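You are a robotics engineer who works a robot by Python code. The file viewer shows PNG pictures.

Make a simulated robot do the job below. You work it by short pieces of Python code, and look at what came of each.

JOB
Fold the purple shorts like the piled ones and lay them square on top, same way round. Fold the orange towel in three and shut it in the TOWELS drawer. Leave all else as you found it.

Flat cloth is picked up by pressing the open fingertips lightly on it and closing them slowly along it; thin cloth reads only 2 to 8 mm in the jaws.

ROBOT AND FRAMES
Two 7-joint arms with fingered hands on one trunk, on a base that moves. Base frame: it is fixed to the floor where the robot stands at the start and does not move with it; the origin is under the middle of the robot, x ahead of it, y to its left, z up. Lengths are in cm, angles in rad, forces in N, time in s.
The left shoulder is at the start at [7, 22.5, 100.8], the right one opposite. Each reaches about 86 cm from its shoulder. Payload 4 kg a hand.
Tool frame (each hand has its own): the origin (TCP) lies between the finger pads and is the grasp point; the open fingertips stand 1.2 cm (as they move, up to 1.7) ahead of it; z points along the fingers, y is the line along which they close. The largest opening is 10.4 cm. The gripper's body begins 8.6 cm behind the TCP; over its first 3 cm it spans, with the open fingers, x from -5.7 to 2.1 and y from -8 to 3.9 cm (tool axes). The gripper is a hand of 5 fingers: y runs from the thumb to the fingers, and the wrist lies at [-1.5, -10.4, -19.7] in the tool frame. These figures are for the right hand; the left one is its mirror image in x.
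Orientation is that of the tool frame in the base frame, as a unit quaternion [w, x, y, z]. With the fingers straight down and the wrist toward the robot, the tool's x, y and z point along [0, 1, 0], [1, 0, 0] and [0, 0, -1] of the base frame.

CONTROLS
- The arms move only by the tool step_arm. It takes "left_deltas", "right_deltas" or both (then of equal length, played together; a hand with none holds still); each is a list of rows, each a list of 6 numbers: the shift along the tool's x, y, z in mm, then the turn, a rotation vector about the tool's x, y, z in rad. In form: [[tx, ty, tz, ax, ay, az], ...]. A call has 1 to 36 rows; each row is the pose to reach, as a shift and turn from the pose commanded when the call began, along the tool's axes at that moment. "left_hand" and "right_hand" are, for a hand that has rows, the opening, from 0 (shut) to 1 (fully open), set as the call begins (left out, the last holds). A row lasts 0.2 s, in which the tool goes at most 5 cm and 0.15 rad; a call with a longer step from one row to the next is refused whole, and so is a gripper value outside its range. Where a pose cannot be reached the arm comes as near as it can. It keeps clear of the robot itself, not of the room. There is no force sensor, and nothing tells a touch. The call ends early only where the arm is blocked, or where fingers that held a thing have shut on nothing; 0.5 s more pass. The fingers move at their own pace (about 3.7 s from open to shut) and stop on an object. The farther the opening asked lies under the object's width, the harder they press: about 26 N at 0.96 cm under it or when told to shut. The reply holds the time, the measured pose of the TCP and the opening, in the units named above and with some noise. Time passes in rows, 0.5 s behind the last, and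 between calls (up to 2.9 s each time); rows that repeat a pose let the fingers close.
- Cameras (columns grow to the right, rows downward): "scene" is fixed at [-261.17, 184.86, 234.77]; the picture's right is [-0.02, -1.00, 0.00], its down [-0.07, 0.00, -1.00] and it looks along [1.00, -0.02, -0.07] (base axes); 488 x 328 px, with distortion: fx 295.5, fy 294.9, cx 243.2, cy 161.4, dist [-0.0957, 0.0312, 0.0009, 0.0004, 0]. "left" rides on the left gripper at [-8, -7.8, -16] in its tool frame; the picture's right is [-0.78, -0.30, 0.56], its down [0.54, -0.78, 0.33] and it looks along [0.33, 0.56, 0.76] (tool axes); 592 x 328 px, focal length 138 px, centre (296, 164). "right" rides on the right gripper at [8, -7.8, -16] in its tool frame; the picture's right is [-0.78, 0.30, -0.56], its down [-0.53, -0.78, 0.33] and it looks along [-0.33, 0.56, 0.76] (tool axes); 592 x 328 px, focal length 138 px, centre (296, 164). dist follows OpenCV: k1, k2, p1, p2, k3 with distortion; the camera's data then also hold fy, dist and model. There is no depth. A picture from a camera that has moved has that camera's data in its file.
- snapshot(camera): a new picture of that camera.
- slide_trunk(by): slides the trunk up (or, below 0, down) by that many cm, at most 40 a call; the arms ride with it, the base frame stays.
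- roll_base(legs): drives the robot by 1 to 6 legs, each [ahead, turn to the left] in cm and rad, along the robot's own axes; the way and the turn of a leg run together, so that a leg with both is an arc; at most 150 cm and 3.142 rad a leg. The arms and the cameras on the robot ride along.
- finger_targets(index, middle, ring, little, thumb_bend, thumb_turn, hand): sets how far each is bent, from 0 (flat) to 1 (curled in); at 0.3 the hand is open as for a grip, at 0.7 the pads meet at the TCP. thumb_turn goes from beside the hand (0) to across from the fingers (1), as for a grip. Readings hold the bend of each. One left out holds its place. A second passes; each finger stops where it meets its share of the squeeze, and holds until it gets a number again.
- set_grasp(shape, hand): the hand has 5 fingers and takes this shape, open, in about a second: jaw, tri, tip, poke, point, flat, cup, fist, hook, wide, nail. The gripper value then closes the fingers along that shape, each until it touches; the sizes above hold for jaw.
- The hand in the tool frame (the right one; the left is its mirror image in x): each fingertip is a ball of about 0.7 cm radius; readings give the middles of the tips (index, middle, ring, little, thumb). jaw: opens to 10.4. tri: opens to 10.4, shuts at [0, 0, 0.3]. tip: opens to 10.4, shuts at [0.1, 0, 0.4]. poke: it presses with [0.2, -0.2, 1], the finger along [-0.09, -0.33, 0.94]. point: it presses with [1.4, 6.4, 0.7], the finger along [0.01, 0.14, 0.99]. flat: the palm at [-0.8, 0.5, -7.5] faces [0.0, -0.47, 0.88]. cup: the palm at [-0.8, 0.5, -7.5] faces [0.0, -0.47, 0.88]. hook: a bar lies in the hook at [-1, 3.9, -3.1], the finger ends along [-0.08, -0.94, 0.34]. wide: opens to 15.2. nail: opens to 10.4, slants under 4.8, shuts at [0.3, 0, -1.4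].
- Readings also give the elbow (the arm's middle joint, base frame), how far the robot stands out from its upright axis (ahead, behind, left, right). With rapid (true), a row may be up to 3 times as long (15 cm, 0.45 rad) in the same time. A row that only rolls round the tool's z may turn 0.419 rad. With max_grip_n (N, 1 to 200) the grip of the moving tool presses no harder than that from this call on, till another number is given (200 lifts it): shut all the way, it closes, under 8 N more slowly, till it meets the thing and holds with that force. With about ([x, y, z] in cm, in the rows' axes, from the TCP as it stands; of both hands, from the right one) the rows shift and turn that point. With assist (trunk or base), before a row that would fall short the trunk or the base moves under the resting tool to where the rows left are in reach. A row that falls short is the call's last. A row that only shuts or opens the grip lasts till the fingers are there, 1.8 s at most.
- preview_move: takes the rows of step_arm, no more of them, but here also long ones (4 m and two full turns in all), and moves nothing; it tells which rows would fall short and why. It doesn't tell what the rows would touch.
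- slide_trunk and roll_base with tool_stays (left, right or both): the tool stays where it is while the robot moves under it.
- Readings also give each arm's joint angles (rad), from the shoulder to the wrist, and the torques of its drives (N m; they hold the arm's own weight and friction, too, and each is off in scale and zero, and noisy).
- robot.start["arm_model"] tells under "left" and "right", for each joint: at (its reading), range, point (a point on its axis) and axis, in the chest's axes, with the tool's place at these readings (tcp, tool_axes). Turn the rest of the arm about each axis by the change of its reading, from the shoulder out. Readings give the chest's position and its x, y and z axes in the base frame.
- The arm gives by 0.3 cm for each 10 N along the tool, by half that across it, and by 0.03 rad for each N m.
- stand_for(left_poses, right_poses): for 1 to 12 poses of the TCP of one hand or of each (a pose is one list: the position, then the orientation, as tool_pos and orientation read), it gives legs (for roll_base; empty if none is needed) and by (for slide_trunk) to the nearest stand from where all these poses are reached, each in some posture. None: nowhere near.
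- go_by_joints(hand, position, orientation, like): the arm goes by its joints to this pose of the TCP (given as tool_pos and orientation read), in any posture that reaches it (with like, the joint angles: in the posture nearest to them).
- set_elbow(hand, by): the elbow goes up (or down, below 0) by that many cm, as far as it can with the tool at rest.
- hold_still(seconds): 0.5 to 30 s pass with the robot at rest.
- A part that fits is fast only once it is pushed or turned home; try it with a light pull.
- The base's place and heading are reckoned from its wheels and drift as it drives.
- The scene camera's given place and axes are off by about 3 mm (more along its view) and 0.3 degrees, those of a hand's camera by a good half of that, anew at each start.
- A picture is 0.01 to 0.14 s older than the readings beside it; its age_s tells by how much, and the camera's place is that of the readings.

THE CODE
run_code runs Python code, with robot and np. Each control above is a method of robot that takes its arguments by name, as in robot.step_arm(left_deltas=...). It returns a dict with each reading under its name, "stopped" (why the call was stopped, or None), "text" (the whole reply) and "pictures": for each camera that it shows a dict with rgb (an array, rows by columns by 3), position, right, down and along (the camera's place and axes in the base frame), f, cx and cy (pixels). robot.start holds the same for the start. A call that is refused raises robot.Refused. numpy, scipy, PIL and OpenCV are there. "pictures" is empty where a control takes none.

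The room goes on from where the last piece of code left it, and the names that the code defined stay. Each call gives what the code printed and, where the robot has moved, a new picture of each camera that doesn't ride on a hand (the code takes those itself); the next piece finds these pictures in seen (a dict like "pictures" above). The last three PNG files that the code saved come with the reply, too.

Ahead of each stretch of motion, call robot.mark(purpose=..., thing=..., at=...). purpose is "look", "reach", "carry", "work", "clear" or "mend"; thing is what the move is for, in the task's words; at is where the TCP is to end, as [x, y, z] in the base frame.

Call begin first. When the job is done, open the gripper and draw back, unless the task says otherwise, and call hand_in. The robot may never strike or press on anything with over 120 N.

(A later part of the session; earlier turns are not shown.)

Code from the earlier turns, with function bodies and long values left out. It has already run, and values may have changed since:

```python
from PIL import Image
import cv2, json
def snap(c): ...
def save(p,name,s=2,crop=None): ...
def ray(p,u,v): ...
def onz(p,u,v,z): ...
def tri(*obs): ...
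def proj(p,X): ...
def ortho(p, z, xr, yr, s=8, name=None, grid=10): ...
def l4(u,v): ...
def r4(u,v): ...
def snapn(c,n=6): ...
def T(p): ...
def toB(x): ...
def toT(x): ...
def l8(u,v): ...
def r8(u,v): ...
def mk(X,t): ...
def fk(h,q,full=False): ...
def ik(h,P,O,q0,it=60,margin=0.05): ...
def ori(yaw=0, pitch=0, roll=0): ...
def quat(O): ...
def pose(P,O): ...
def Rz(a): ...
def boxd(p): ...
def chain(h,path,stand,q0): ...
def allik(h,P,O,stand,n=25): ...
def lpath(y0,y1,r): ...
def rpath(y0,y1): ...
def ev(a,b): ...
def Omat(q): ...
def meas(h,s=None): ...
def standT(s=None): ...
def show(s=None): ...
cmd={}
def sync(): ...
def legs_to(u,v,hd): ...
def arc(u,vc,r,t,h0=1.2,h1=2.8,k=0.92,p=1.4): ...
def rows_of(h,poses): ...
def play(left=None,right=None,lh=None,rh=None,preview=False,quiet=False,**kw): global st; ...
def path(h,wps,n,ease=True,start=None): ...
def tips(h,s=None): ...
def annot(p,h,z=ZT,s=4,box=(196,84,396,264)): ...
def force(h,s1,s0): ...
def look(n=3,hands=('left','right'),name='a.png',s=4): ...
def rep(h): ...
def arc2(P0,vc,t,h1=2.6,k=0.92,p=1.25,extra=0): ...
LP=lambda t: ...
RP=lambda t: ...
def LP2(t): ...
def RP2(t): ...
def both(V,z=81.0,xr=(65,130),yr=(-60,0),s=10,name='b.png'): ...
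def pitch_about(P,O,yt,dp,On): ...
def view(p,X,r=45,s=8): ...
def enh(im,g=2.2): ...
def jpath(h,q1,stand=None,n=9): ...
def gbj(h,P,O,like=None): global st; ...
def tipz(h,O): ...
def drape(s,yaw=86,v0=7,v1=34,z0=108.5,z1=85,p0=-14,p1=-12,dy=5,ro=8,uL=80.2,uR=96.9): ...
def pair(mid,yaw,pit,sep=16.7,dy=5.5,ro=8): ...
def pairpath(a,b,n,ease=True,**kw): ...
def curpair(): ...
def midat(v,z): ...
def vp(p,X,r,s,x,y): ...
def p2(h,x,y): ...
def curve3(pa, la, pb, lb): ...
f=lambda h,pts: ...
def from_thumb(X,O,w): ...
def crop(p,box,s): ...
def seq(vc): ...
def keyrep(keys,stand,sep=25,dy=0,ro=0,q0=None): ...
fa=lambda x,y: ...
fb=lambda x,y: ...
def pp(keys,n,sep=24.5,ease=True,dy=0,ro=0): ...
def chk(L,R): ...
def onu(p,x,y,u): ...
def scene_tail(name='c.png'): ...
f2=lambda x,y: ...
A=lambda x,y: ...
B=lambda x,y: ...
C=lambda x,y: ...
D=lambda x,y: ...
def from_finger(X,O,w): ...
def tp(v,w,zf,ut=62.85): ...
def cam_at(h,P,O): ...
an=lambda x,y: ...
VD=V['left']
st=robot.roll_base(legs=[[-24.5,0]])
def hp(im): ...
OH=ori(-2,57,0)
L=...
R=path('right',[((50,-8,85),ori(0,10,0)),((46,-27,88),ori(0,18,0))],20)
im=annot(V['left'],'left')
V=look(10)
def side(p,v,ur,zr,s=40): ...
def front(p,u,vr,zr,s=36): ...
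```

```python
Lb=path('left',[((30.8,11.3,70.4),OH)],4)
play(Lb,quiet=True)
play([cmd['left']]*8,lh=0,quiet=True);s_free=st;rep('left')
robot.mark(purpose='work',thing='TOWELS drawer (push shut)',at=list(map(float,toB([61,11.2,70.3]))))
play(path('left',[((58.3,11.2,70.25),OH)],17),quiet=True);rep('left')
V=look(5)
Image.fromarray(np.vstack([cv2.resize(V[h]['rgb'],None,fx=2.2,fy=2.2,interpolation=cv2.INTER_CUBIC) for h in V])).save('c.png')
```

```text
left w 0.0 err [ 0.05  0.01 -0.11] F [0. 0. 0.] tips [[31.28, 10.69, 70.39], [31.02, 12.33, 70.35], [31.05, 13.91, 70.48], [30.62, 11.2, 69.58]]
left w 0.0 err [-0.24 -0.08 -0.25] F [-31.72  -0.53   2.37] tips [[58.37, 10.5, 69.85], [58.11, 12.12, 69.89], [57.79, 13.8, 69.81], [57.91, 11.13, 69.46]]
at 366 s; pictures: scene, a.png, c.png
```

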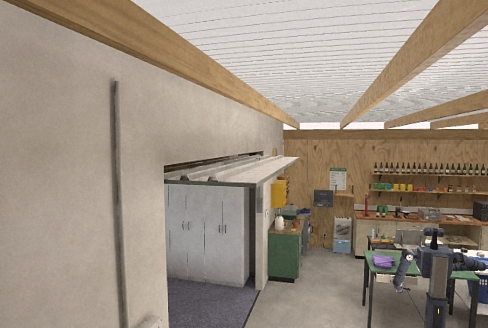

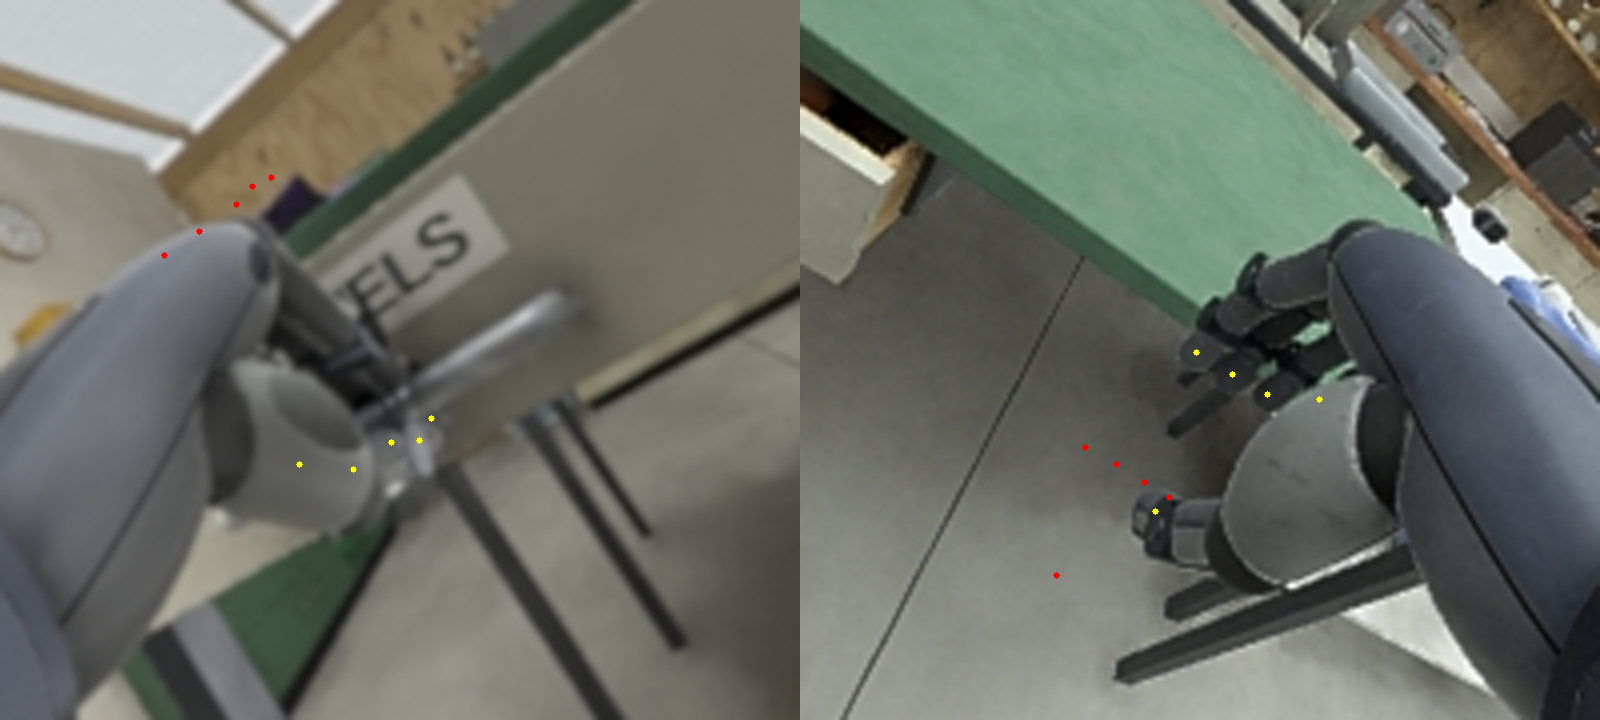

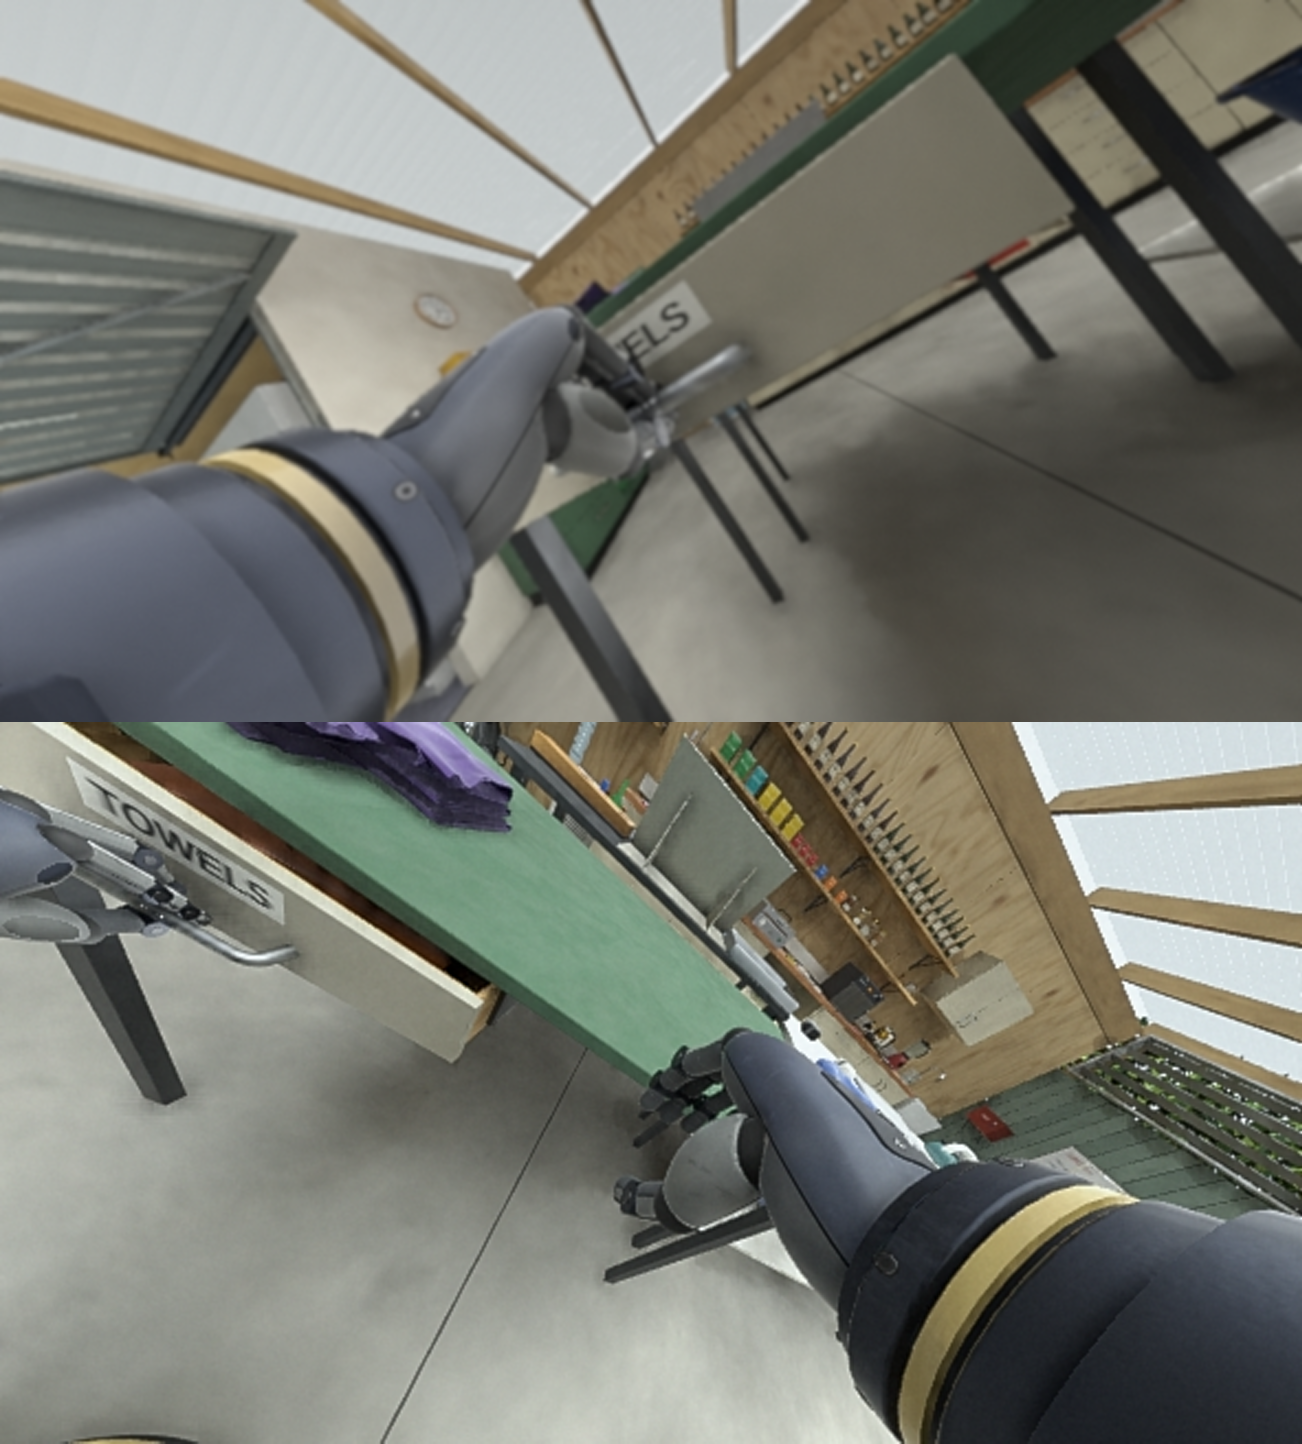

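```python
def face_u():
    p=T(snapn('right',3));return p
for u,n in ((61.2,4),(62.0,2),(62.7,2),(63.4,2)):
    s0=st
    play(path('left',[((u,11.15,70.2),OH)],n,ease=False),quiet=True)
    e=meas('left')[0]-cmd['left'][0];F=force('left',st,s0)
    print(u,e.round(2),F.round(1),st['left_width'],st['stopped'])
    if e[0]<-0.55 or F[0]<-9 or st['stopped']: break
V=look(6)
Image.fromarray(enh(crop(V['right'],(0,0,260,170),6),1.3)).save('c.png')
```

```text
61.2 [-0.24 -0.08 -0.16] [-7.7  2.9  3.9] 0.0 None
62.0 [-0.19 -0.07 -0.19] [-2.3 -0.4  1.5] 0.0 None
62.7 [-0.17 -0.04 -0.17] [-0.9 -0.3  1. ] 0.0 None
63.4 [-0.45 -0.02 -0.33] [-5.6  1.6 -1.3] 0.0 None
at 370 s; pictures: scene, a.png, c.png
```

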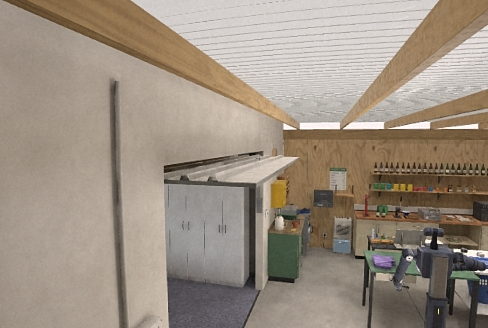

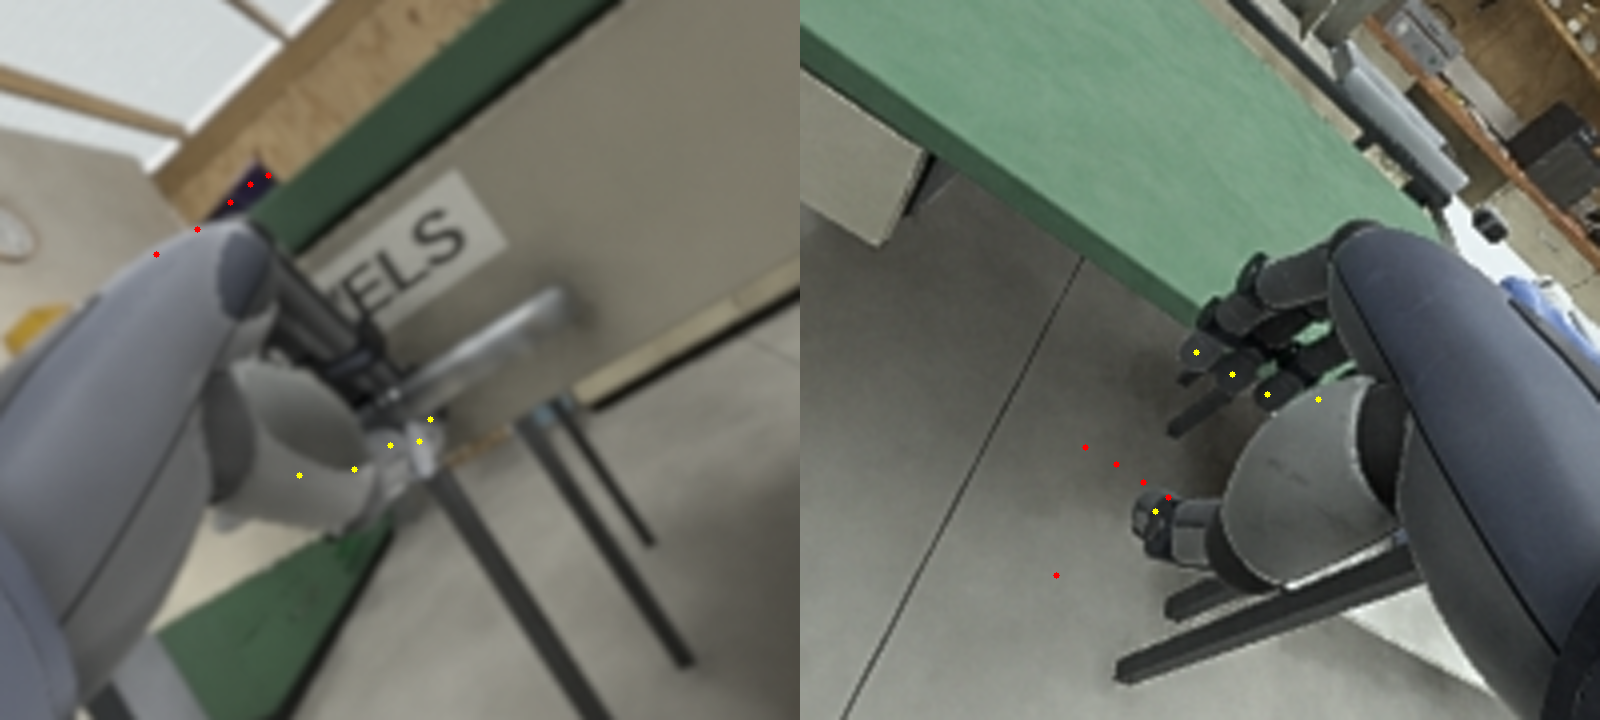

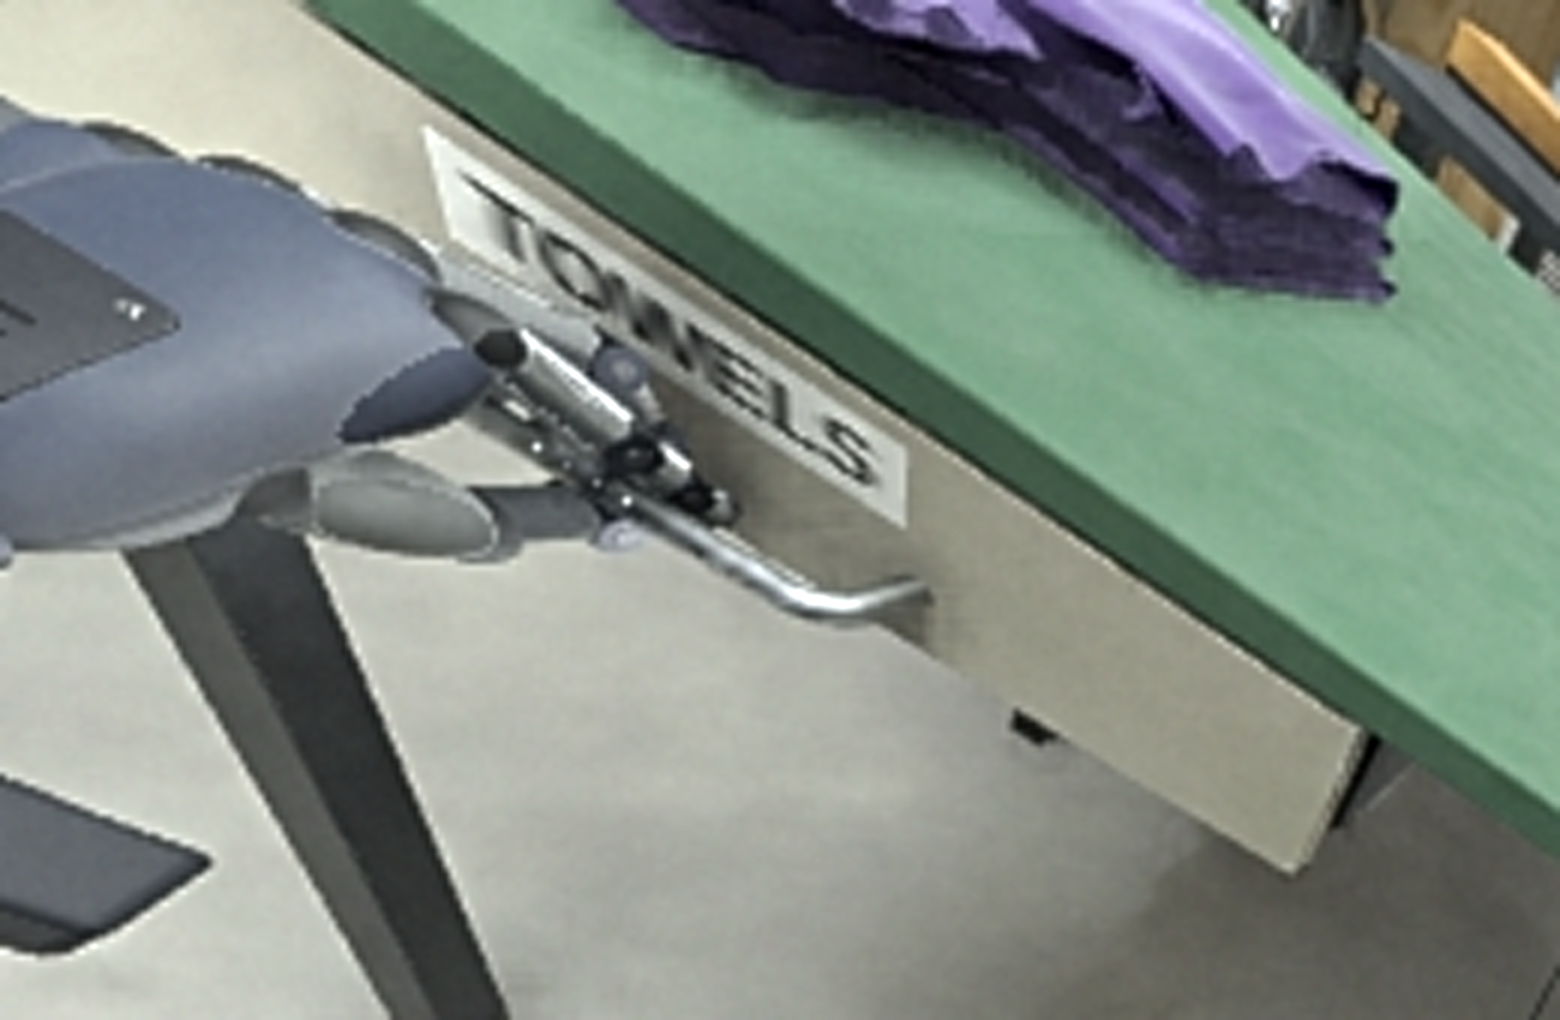

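```python
robot.mark(purpose='clear',thing='TOWELS drawer handle',at=list(map(float,toB([46,12,82]))))
P0=np.array([63.05,11.15,69.95]);z=OH[:,2]
L=[(P0,OH)]*3+[(P0-z*d,OH) for d in (0.4,0.8,1.2,1.5)]
L+=path('left',[(P0-z*6,OH),((46,12,82),ori(-2,36,0))],11,start=L[-1])
chk(L,[cmd['right']]*len(L))
play(L,lh=0.4)
V=look(8)
Image.fromarray(np.vstack([cv2.resize(V[h]['rgb'],None,fx=2.2,fy=2.2,interpolation=cv2.INTER_CUBIC) for h in V])).save('c.png')
Image.fromarray(enh(crop(V['right'],(0,0,260,170),6),1.3)).save('b.png')
```

```text
[0.01, 61.02, 30.12, 2.94, 39.46, 90.87, 0.05] [-0.41 -0.35  0.2   2.07 -2.52  0.47  2.24] [ 0.88  1.05 -1.58  2.29 -0.09 -1.24  1.6 ] q2max 0.32 1.05
t 374.1 stopped None stand [  0.1  -6.9  -0.6 122.9]
left [45.85 12.03 82.09] y [ 0.8  -0.03  0.59] z [ 0.59 -0.02 -0.81] w 4.27 q [-0.35  0.47 -0.39  2.07 -0.78 -0.57  1.13] elb [-1. 30. 94.]
right [ 45.81 -26.94  88.11] y [ 0.95 -0.    0.31] z [ 0.31  0.   -0.95] w 4.3 q [ 0.88  1.05 -1.59  2.3  -0.1  -1.25  1.61] elb [ 21. -57. 111.]
at 374 s; pictures: scene, a.png, c.png, b.png
```

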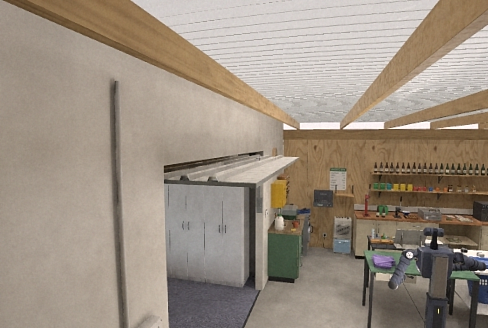

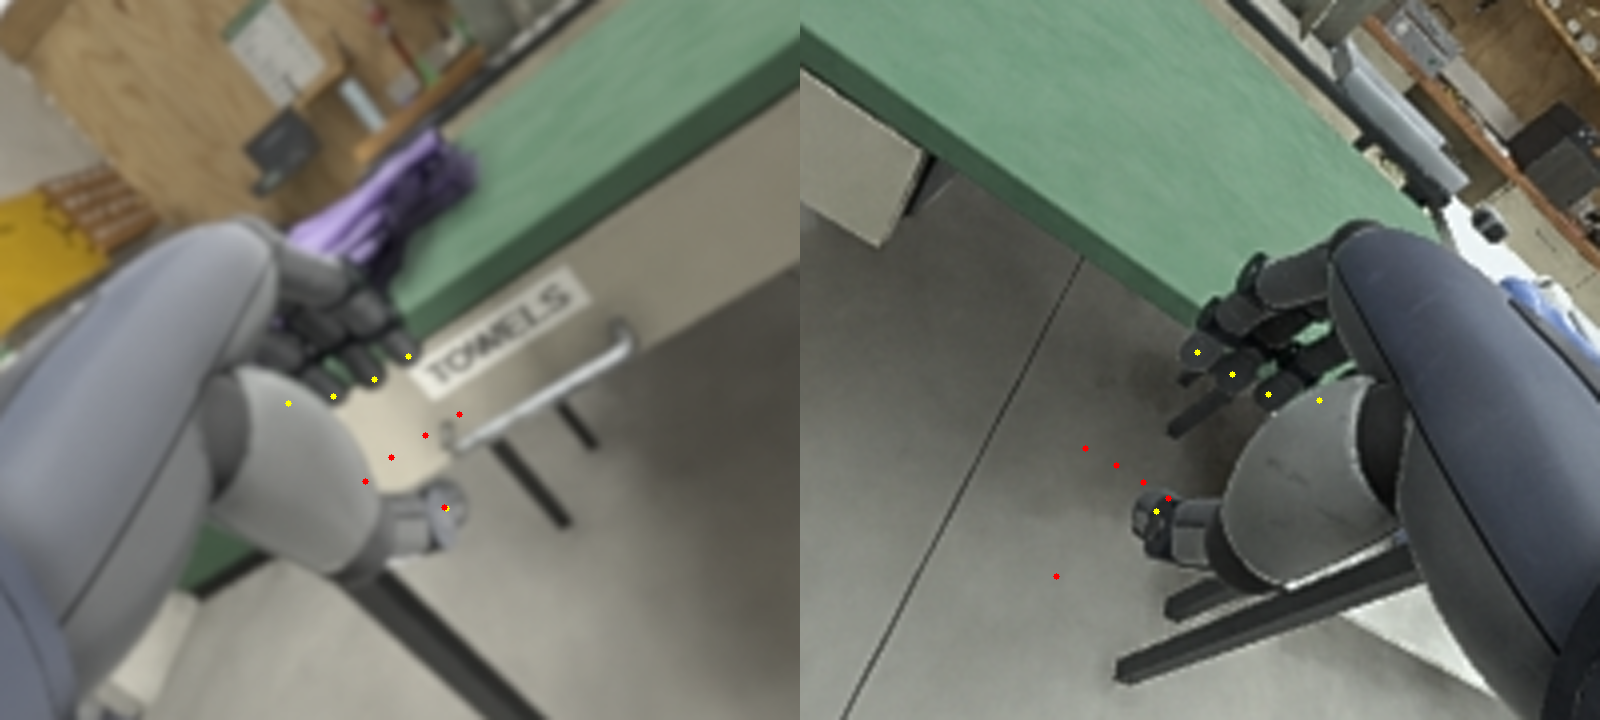

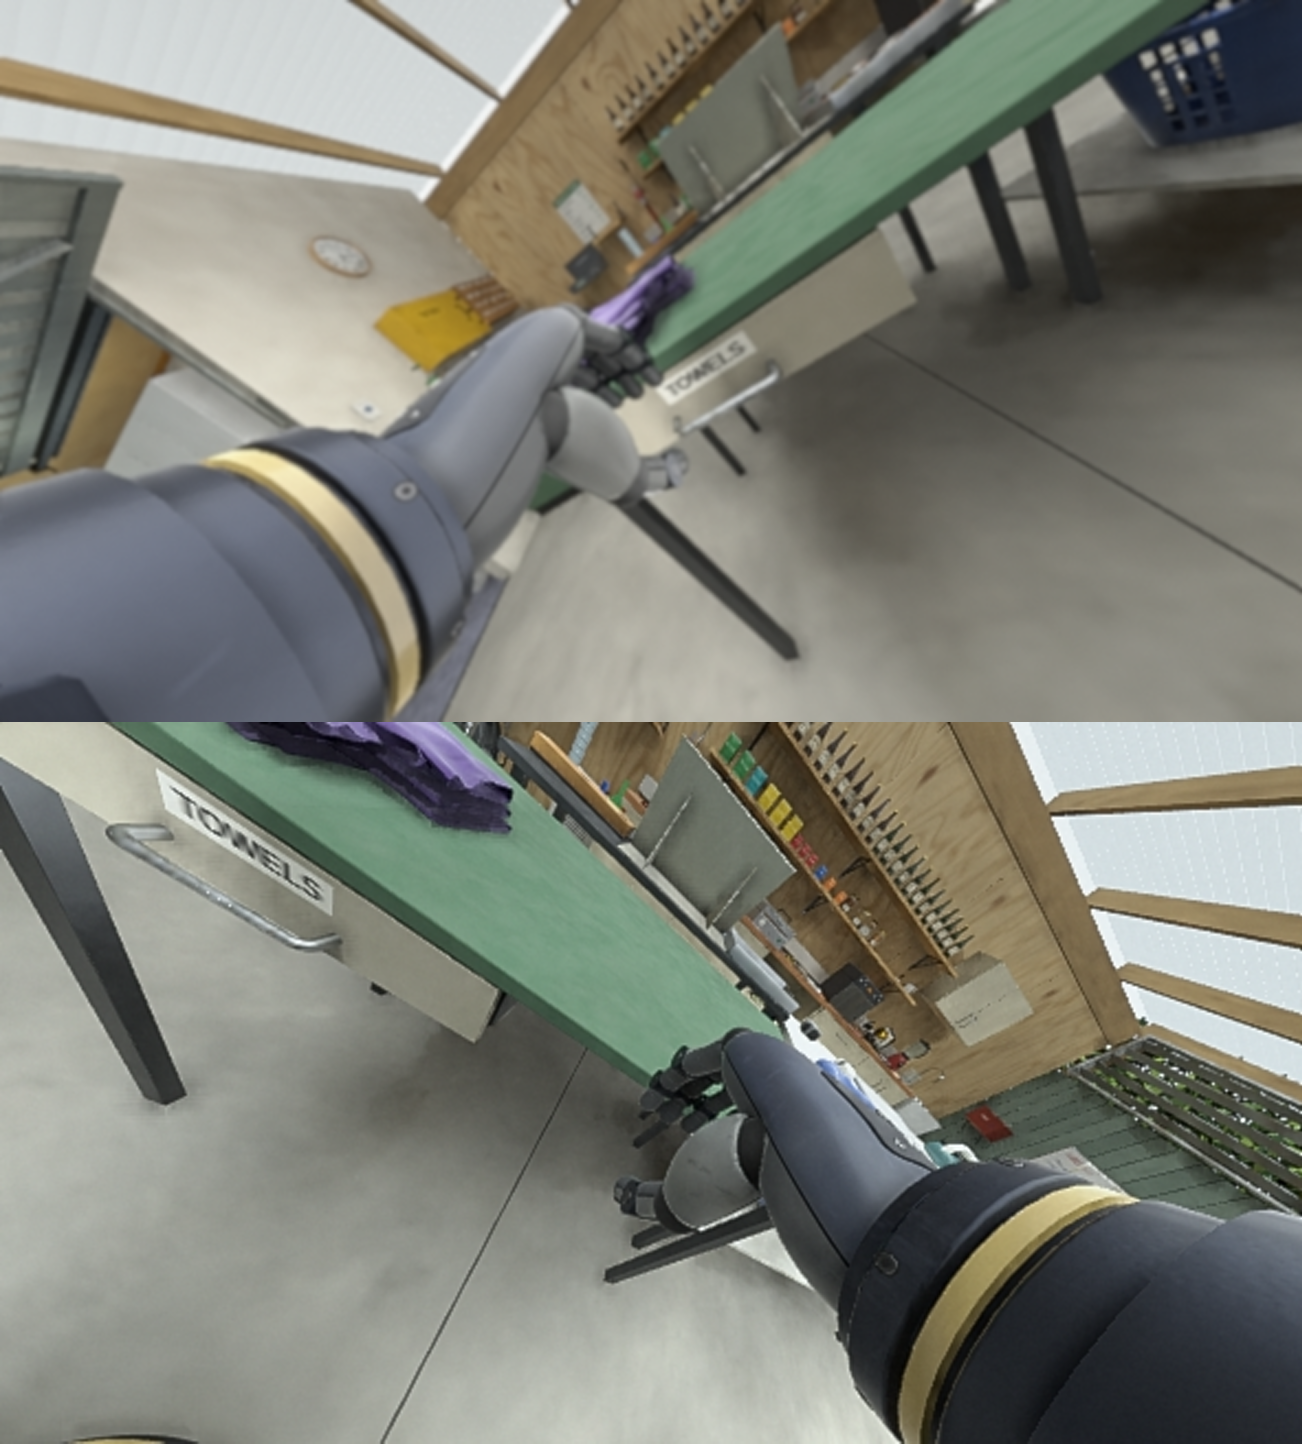

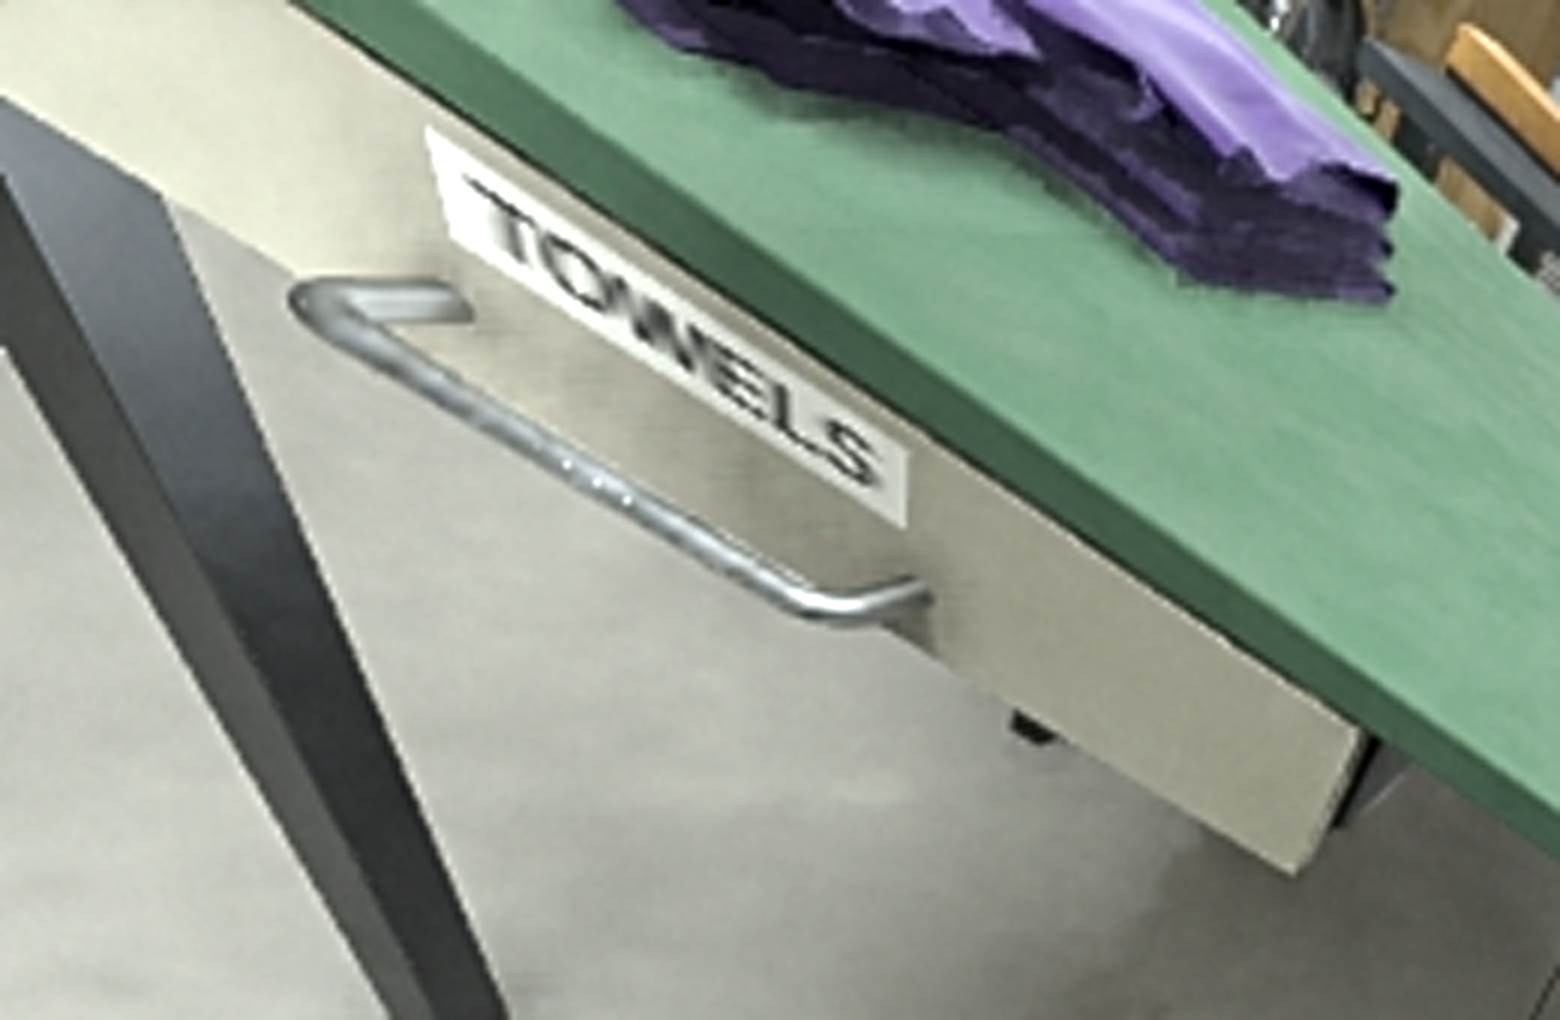

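Request:
hand_in()

```text
Handed in.
```

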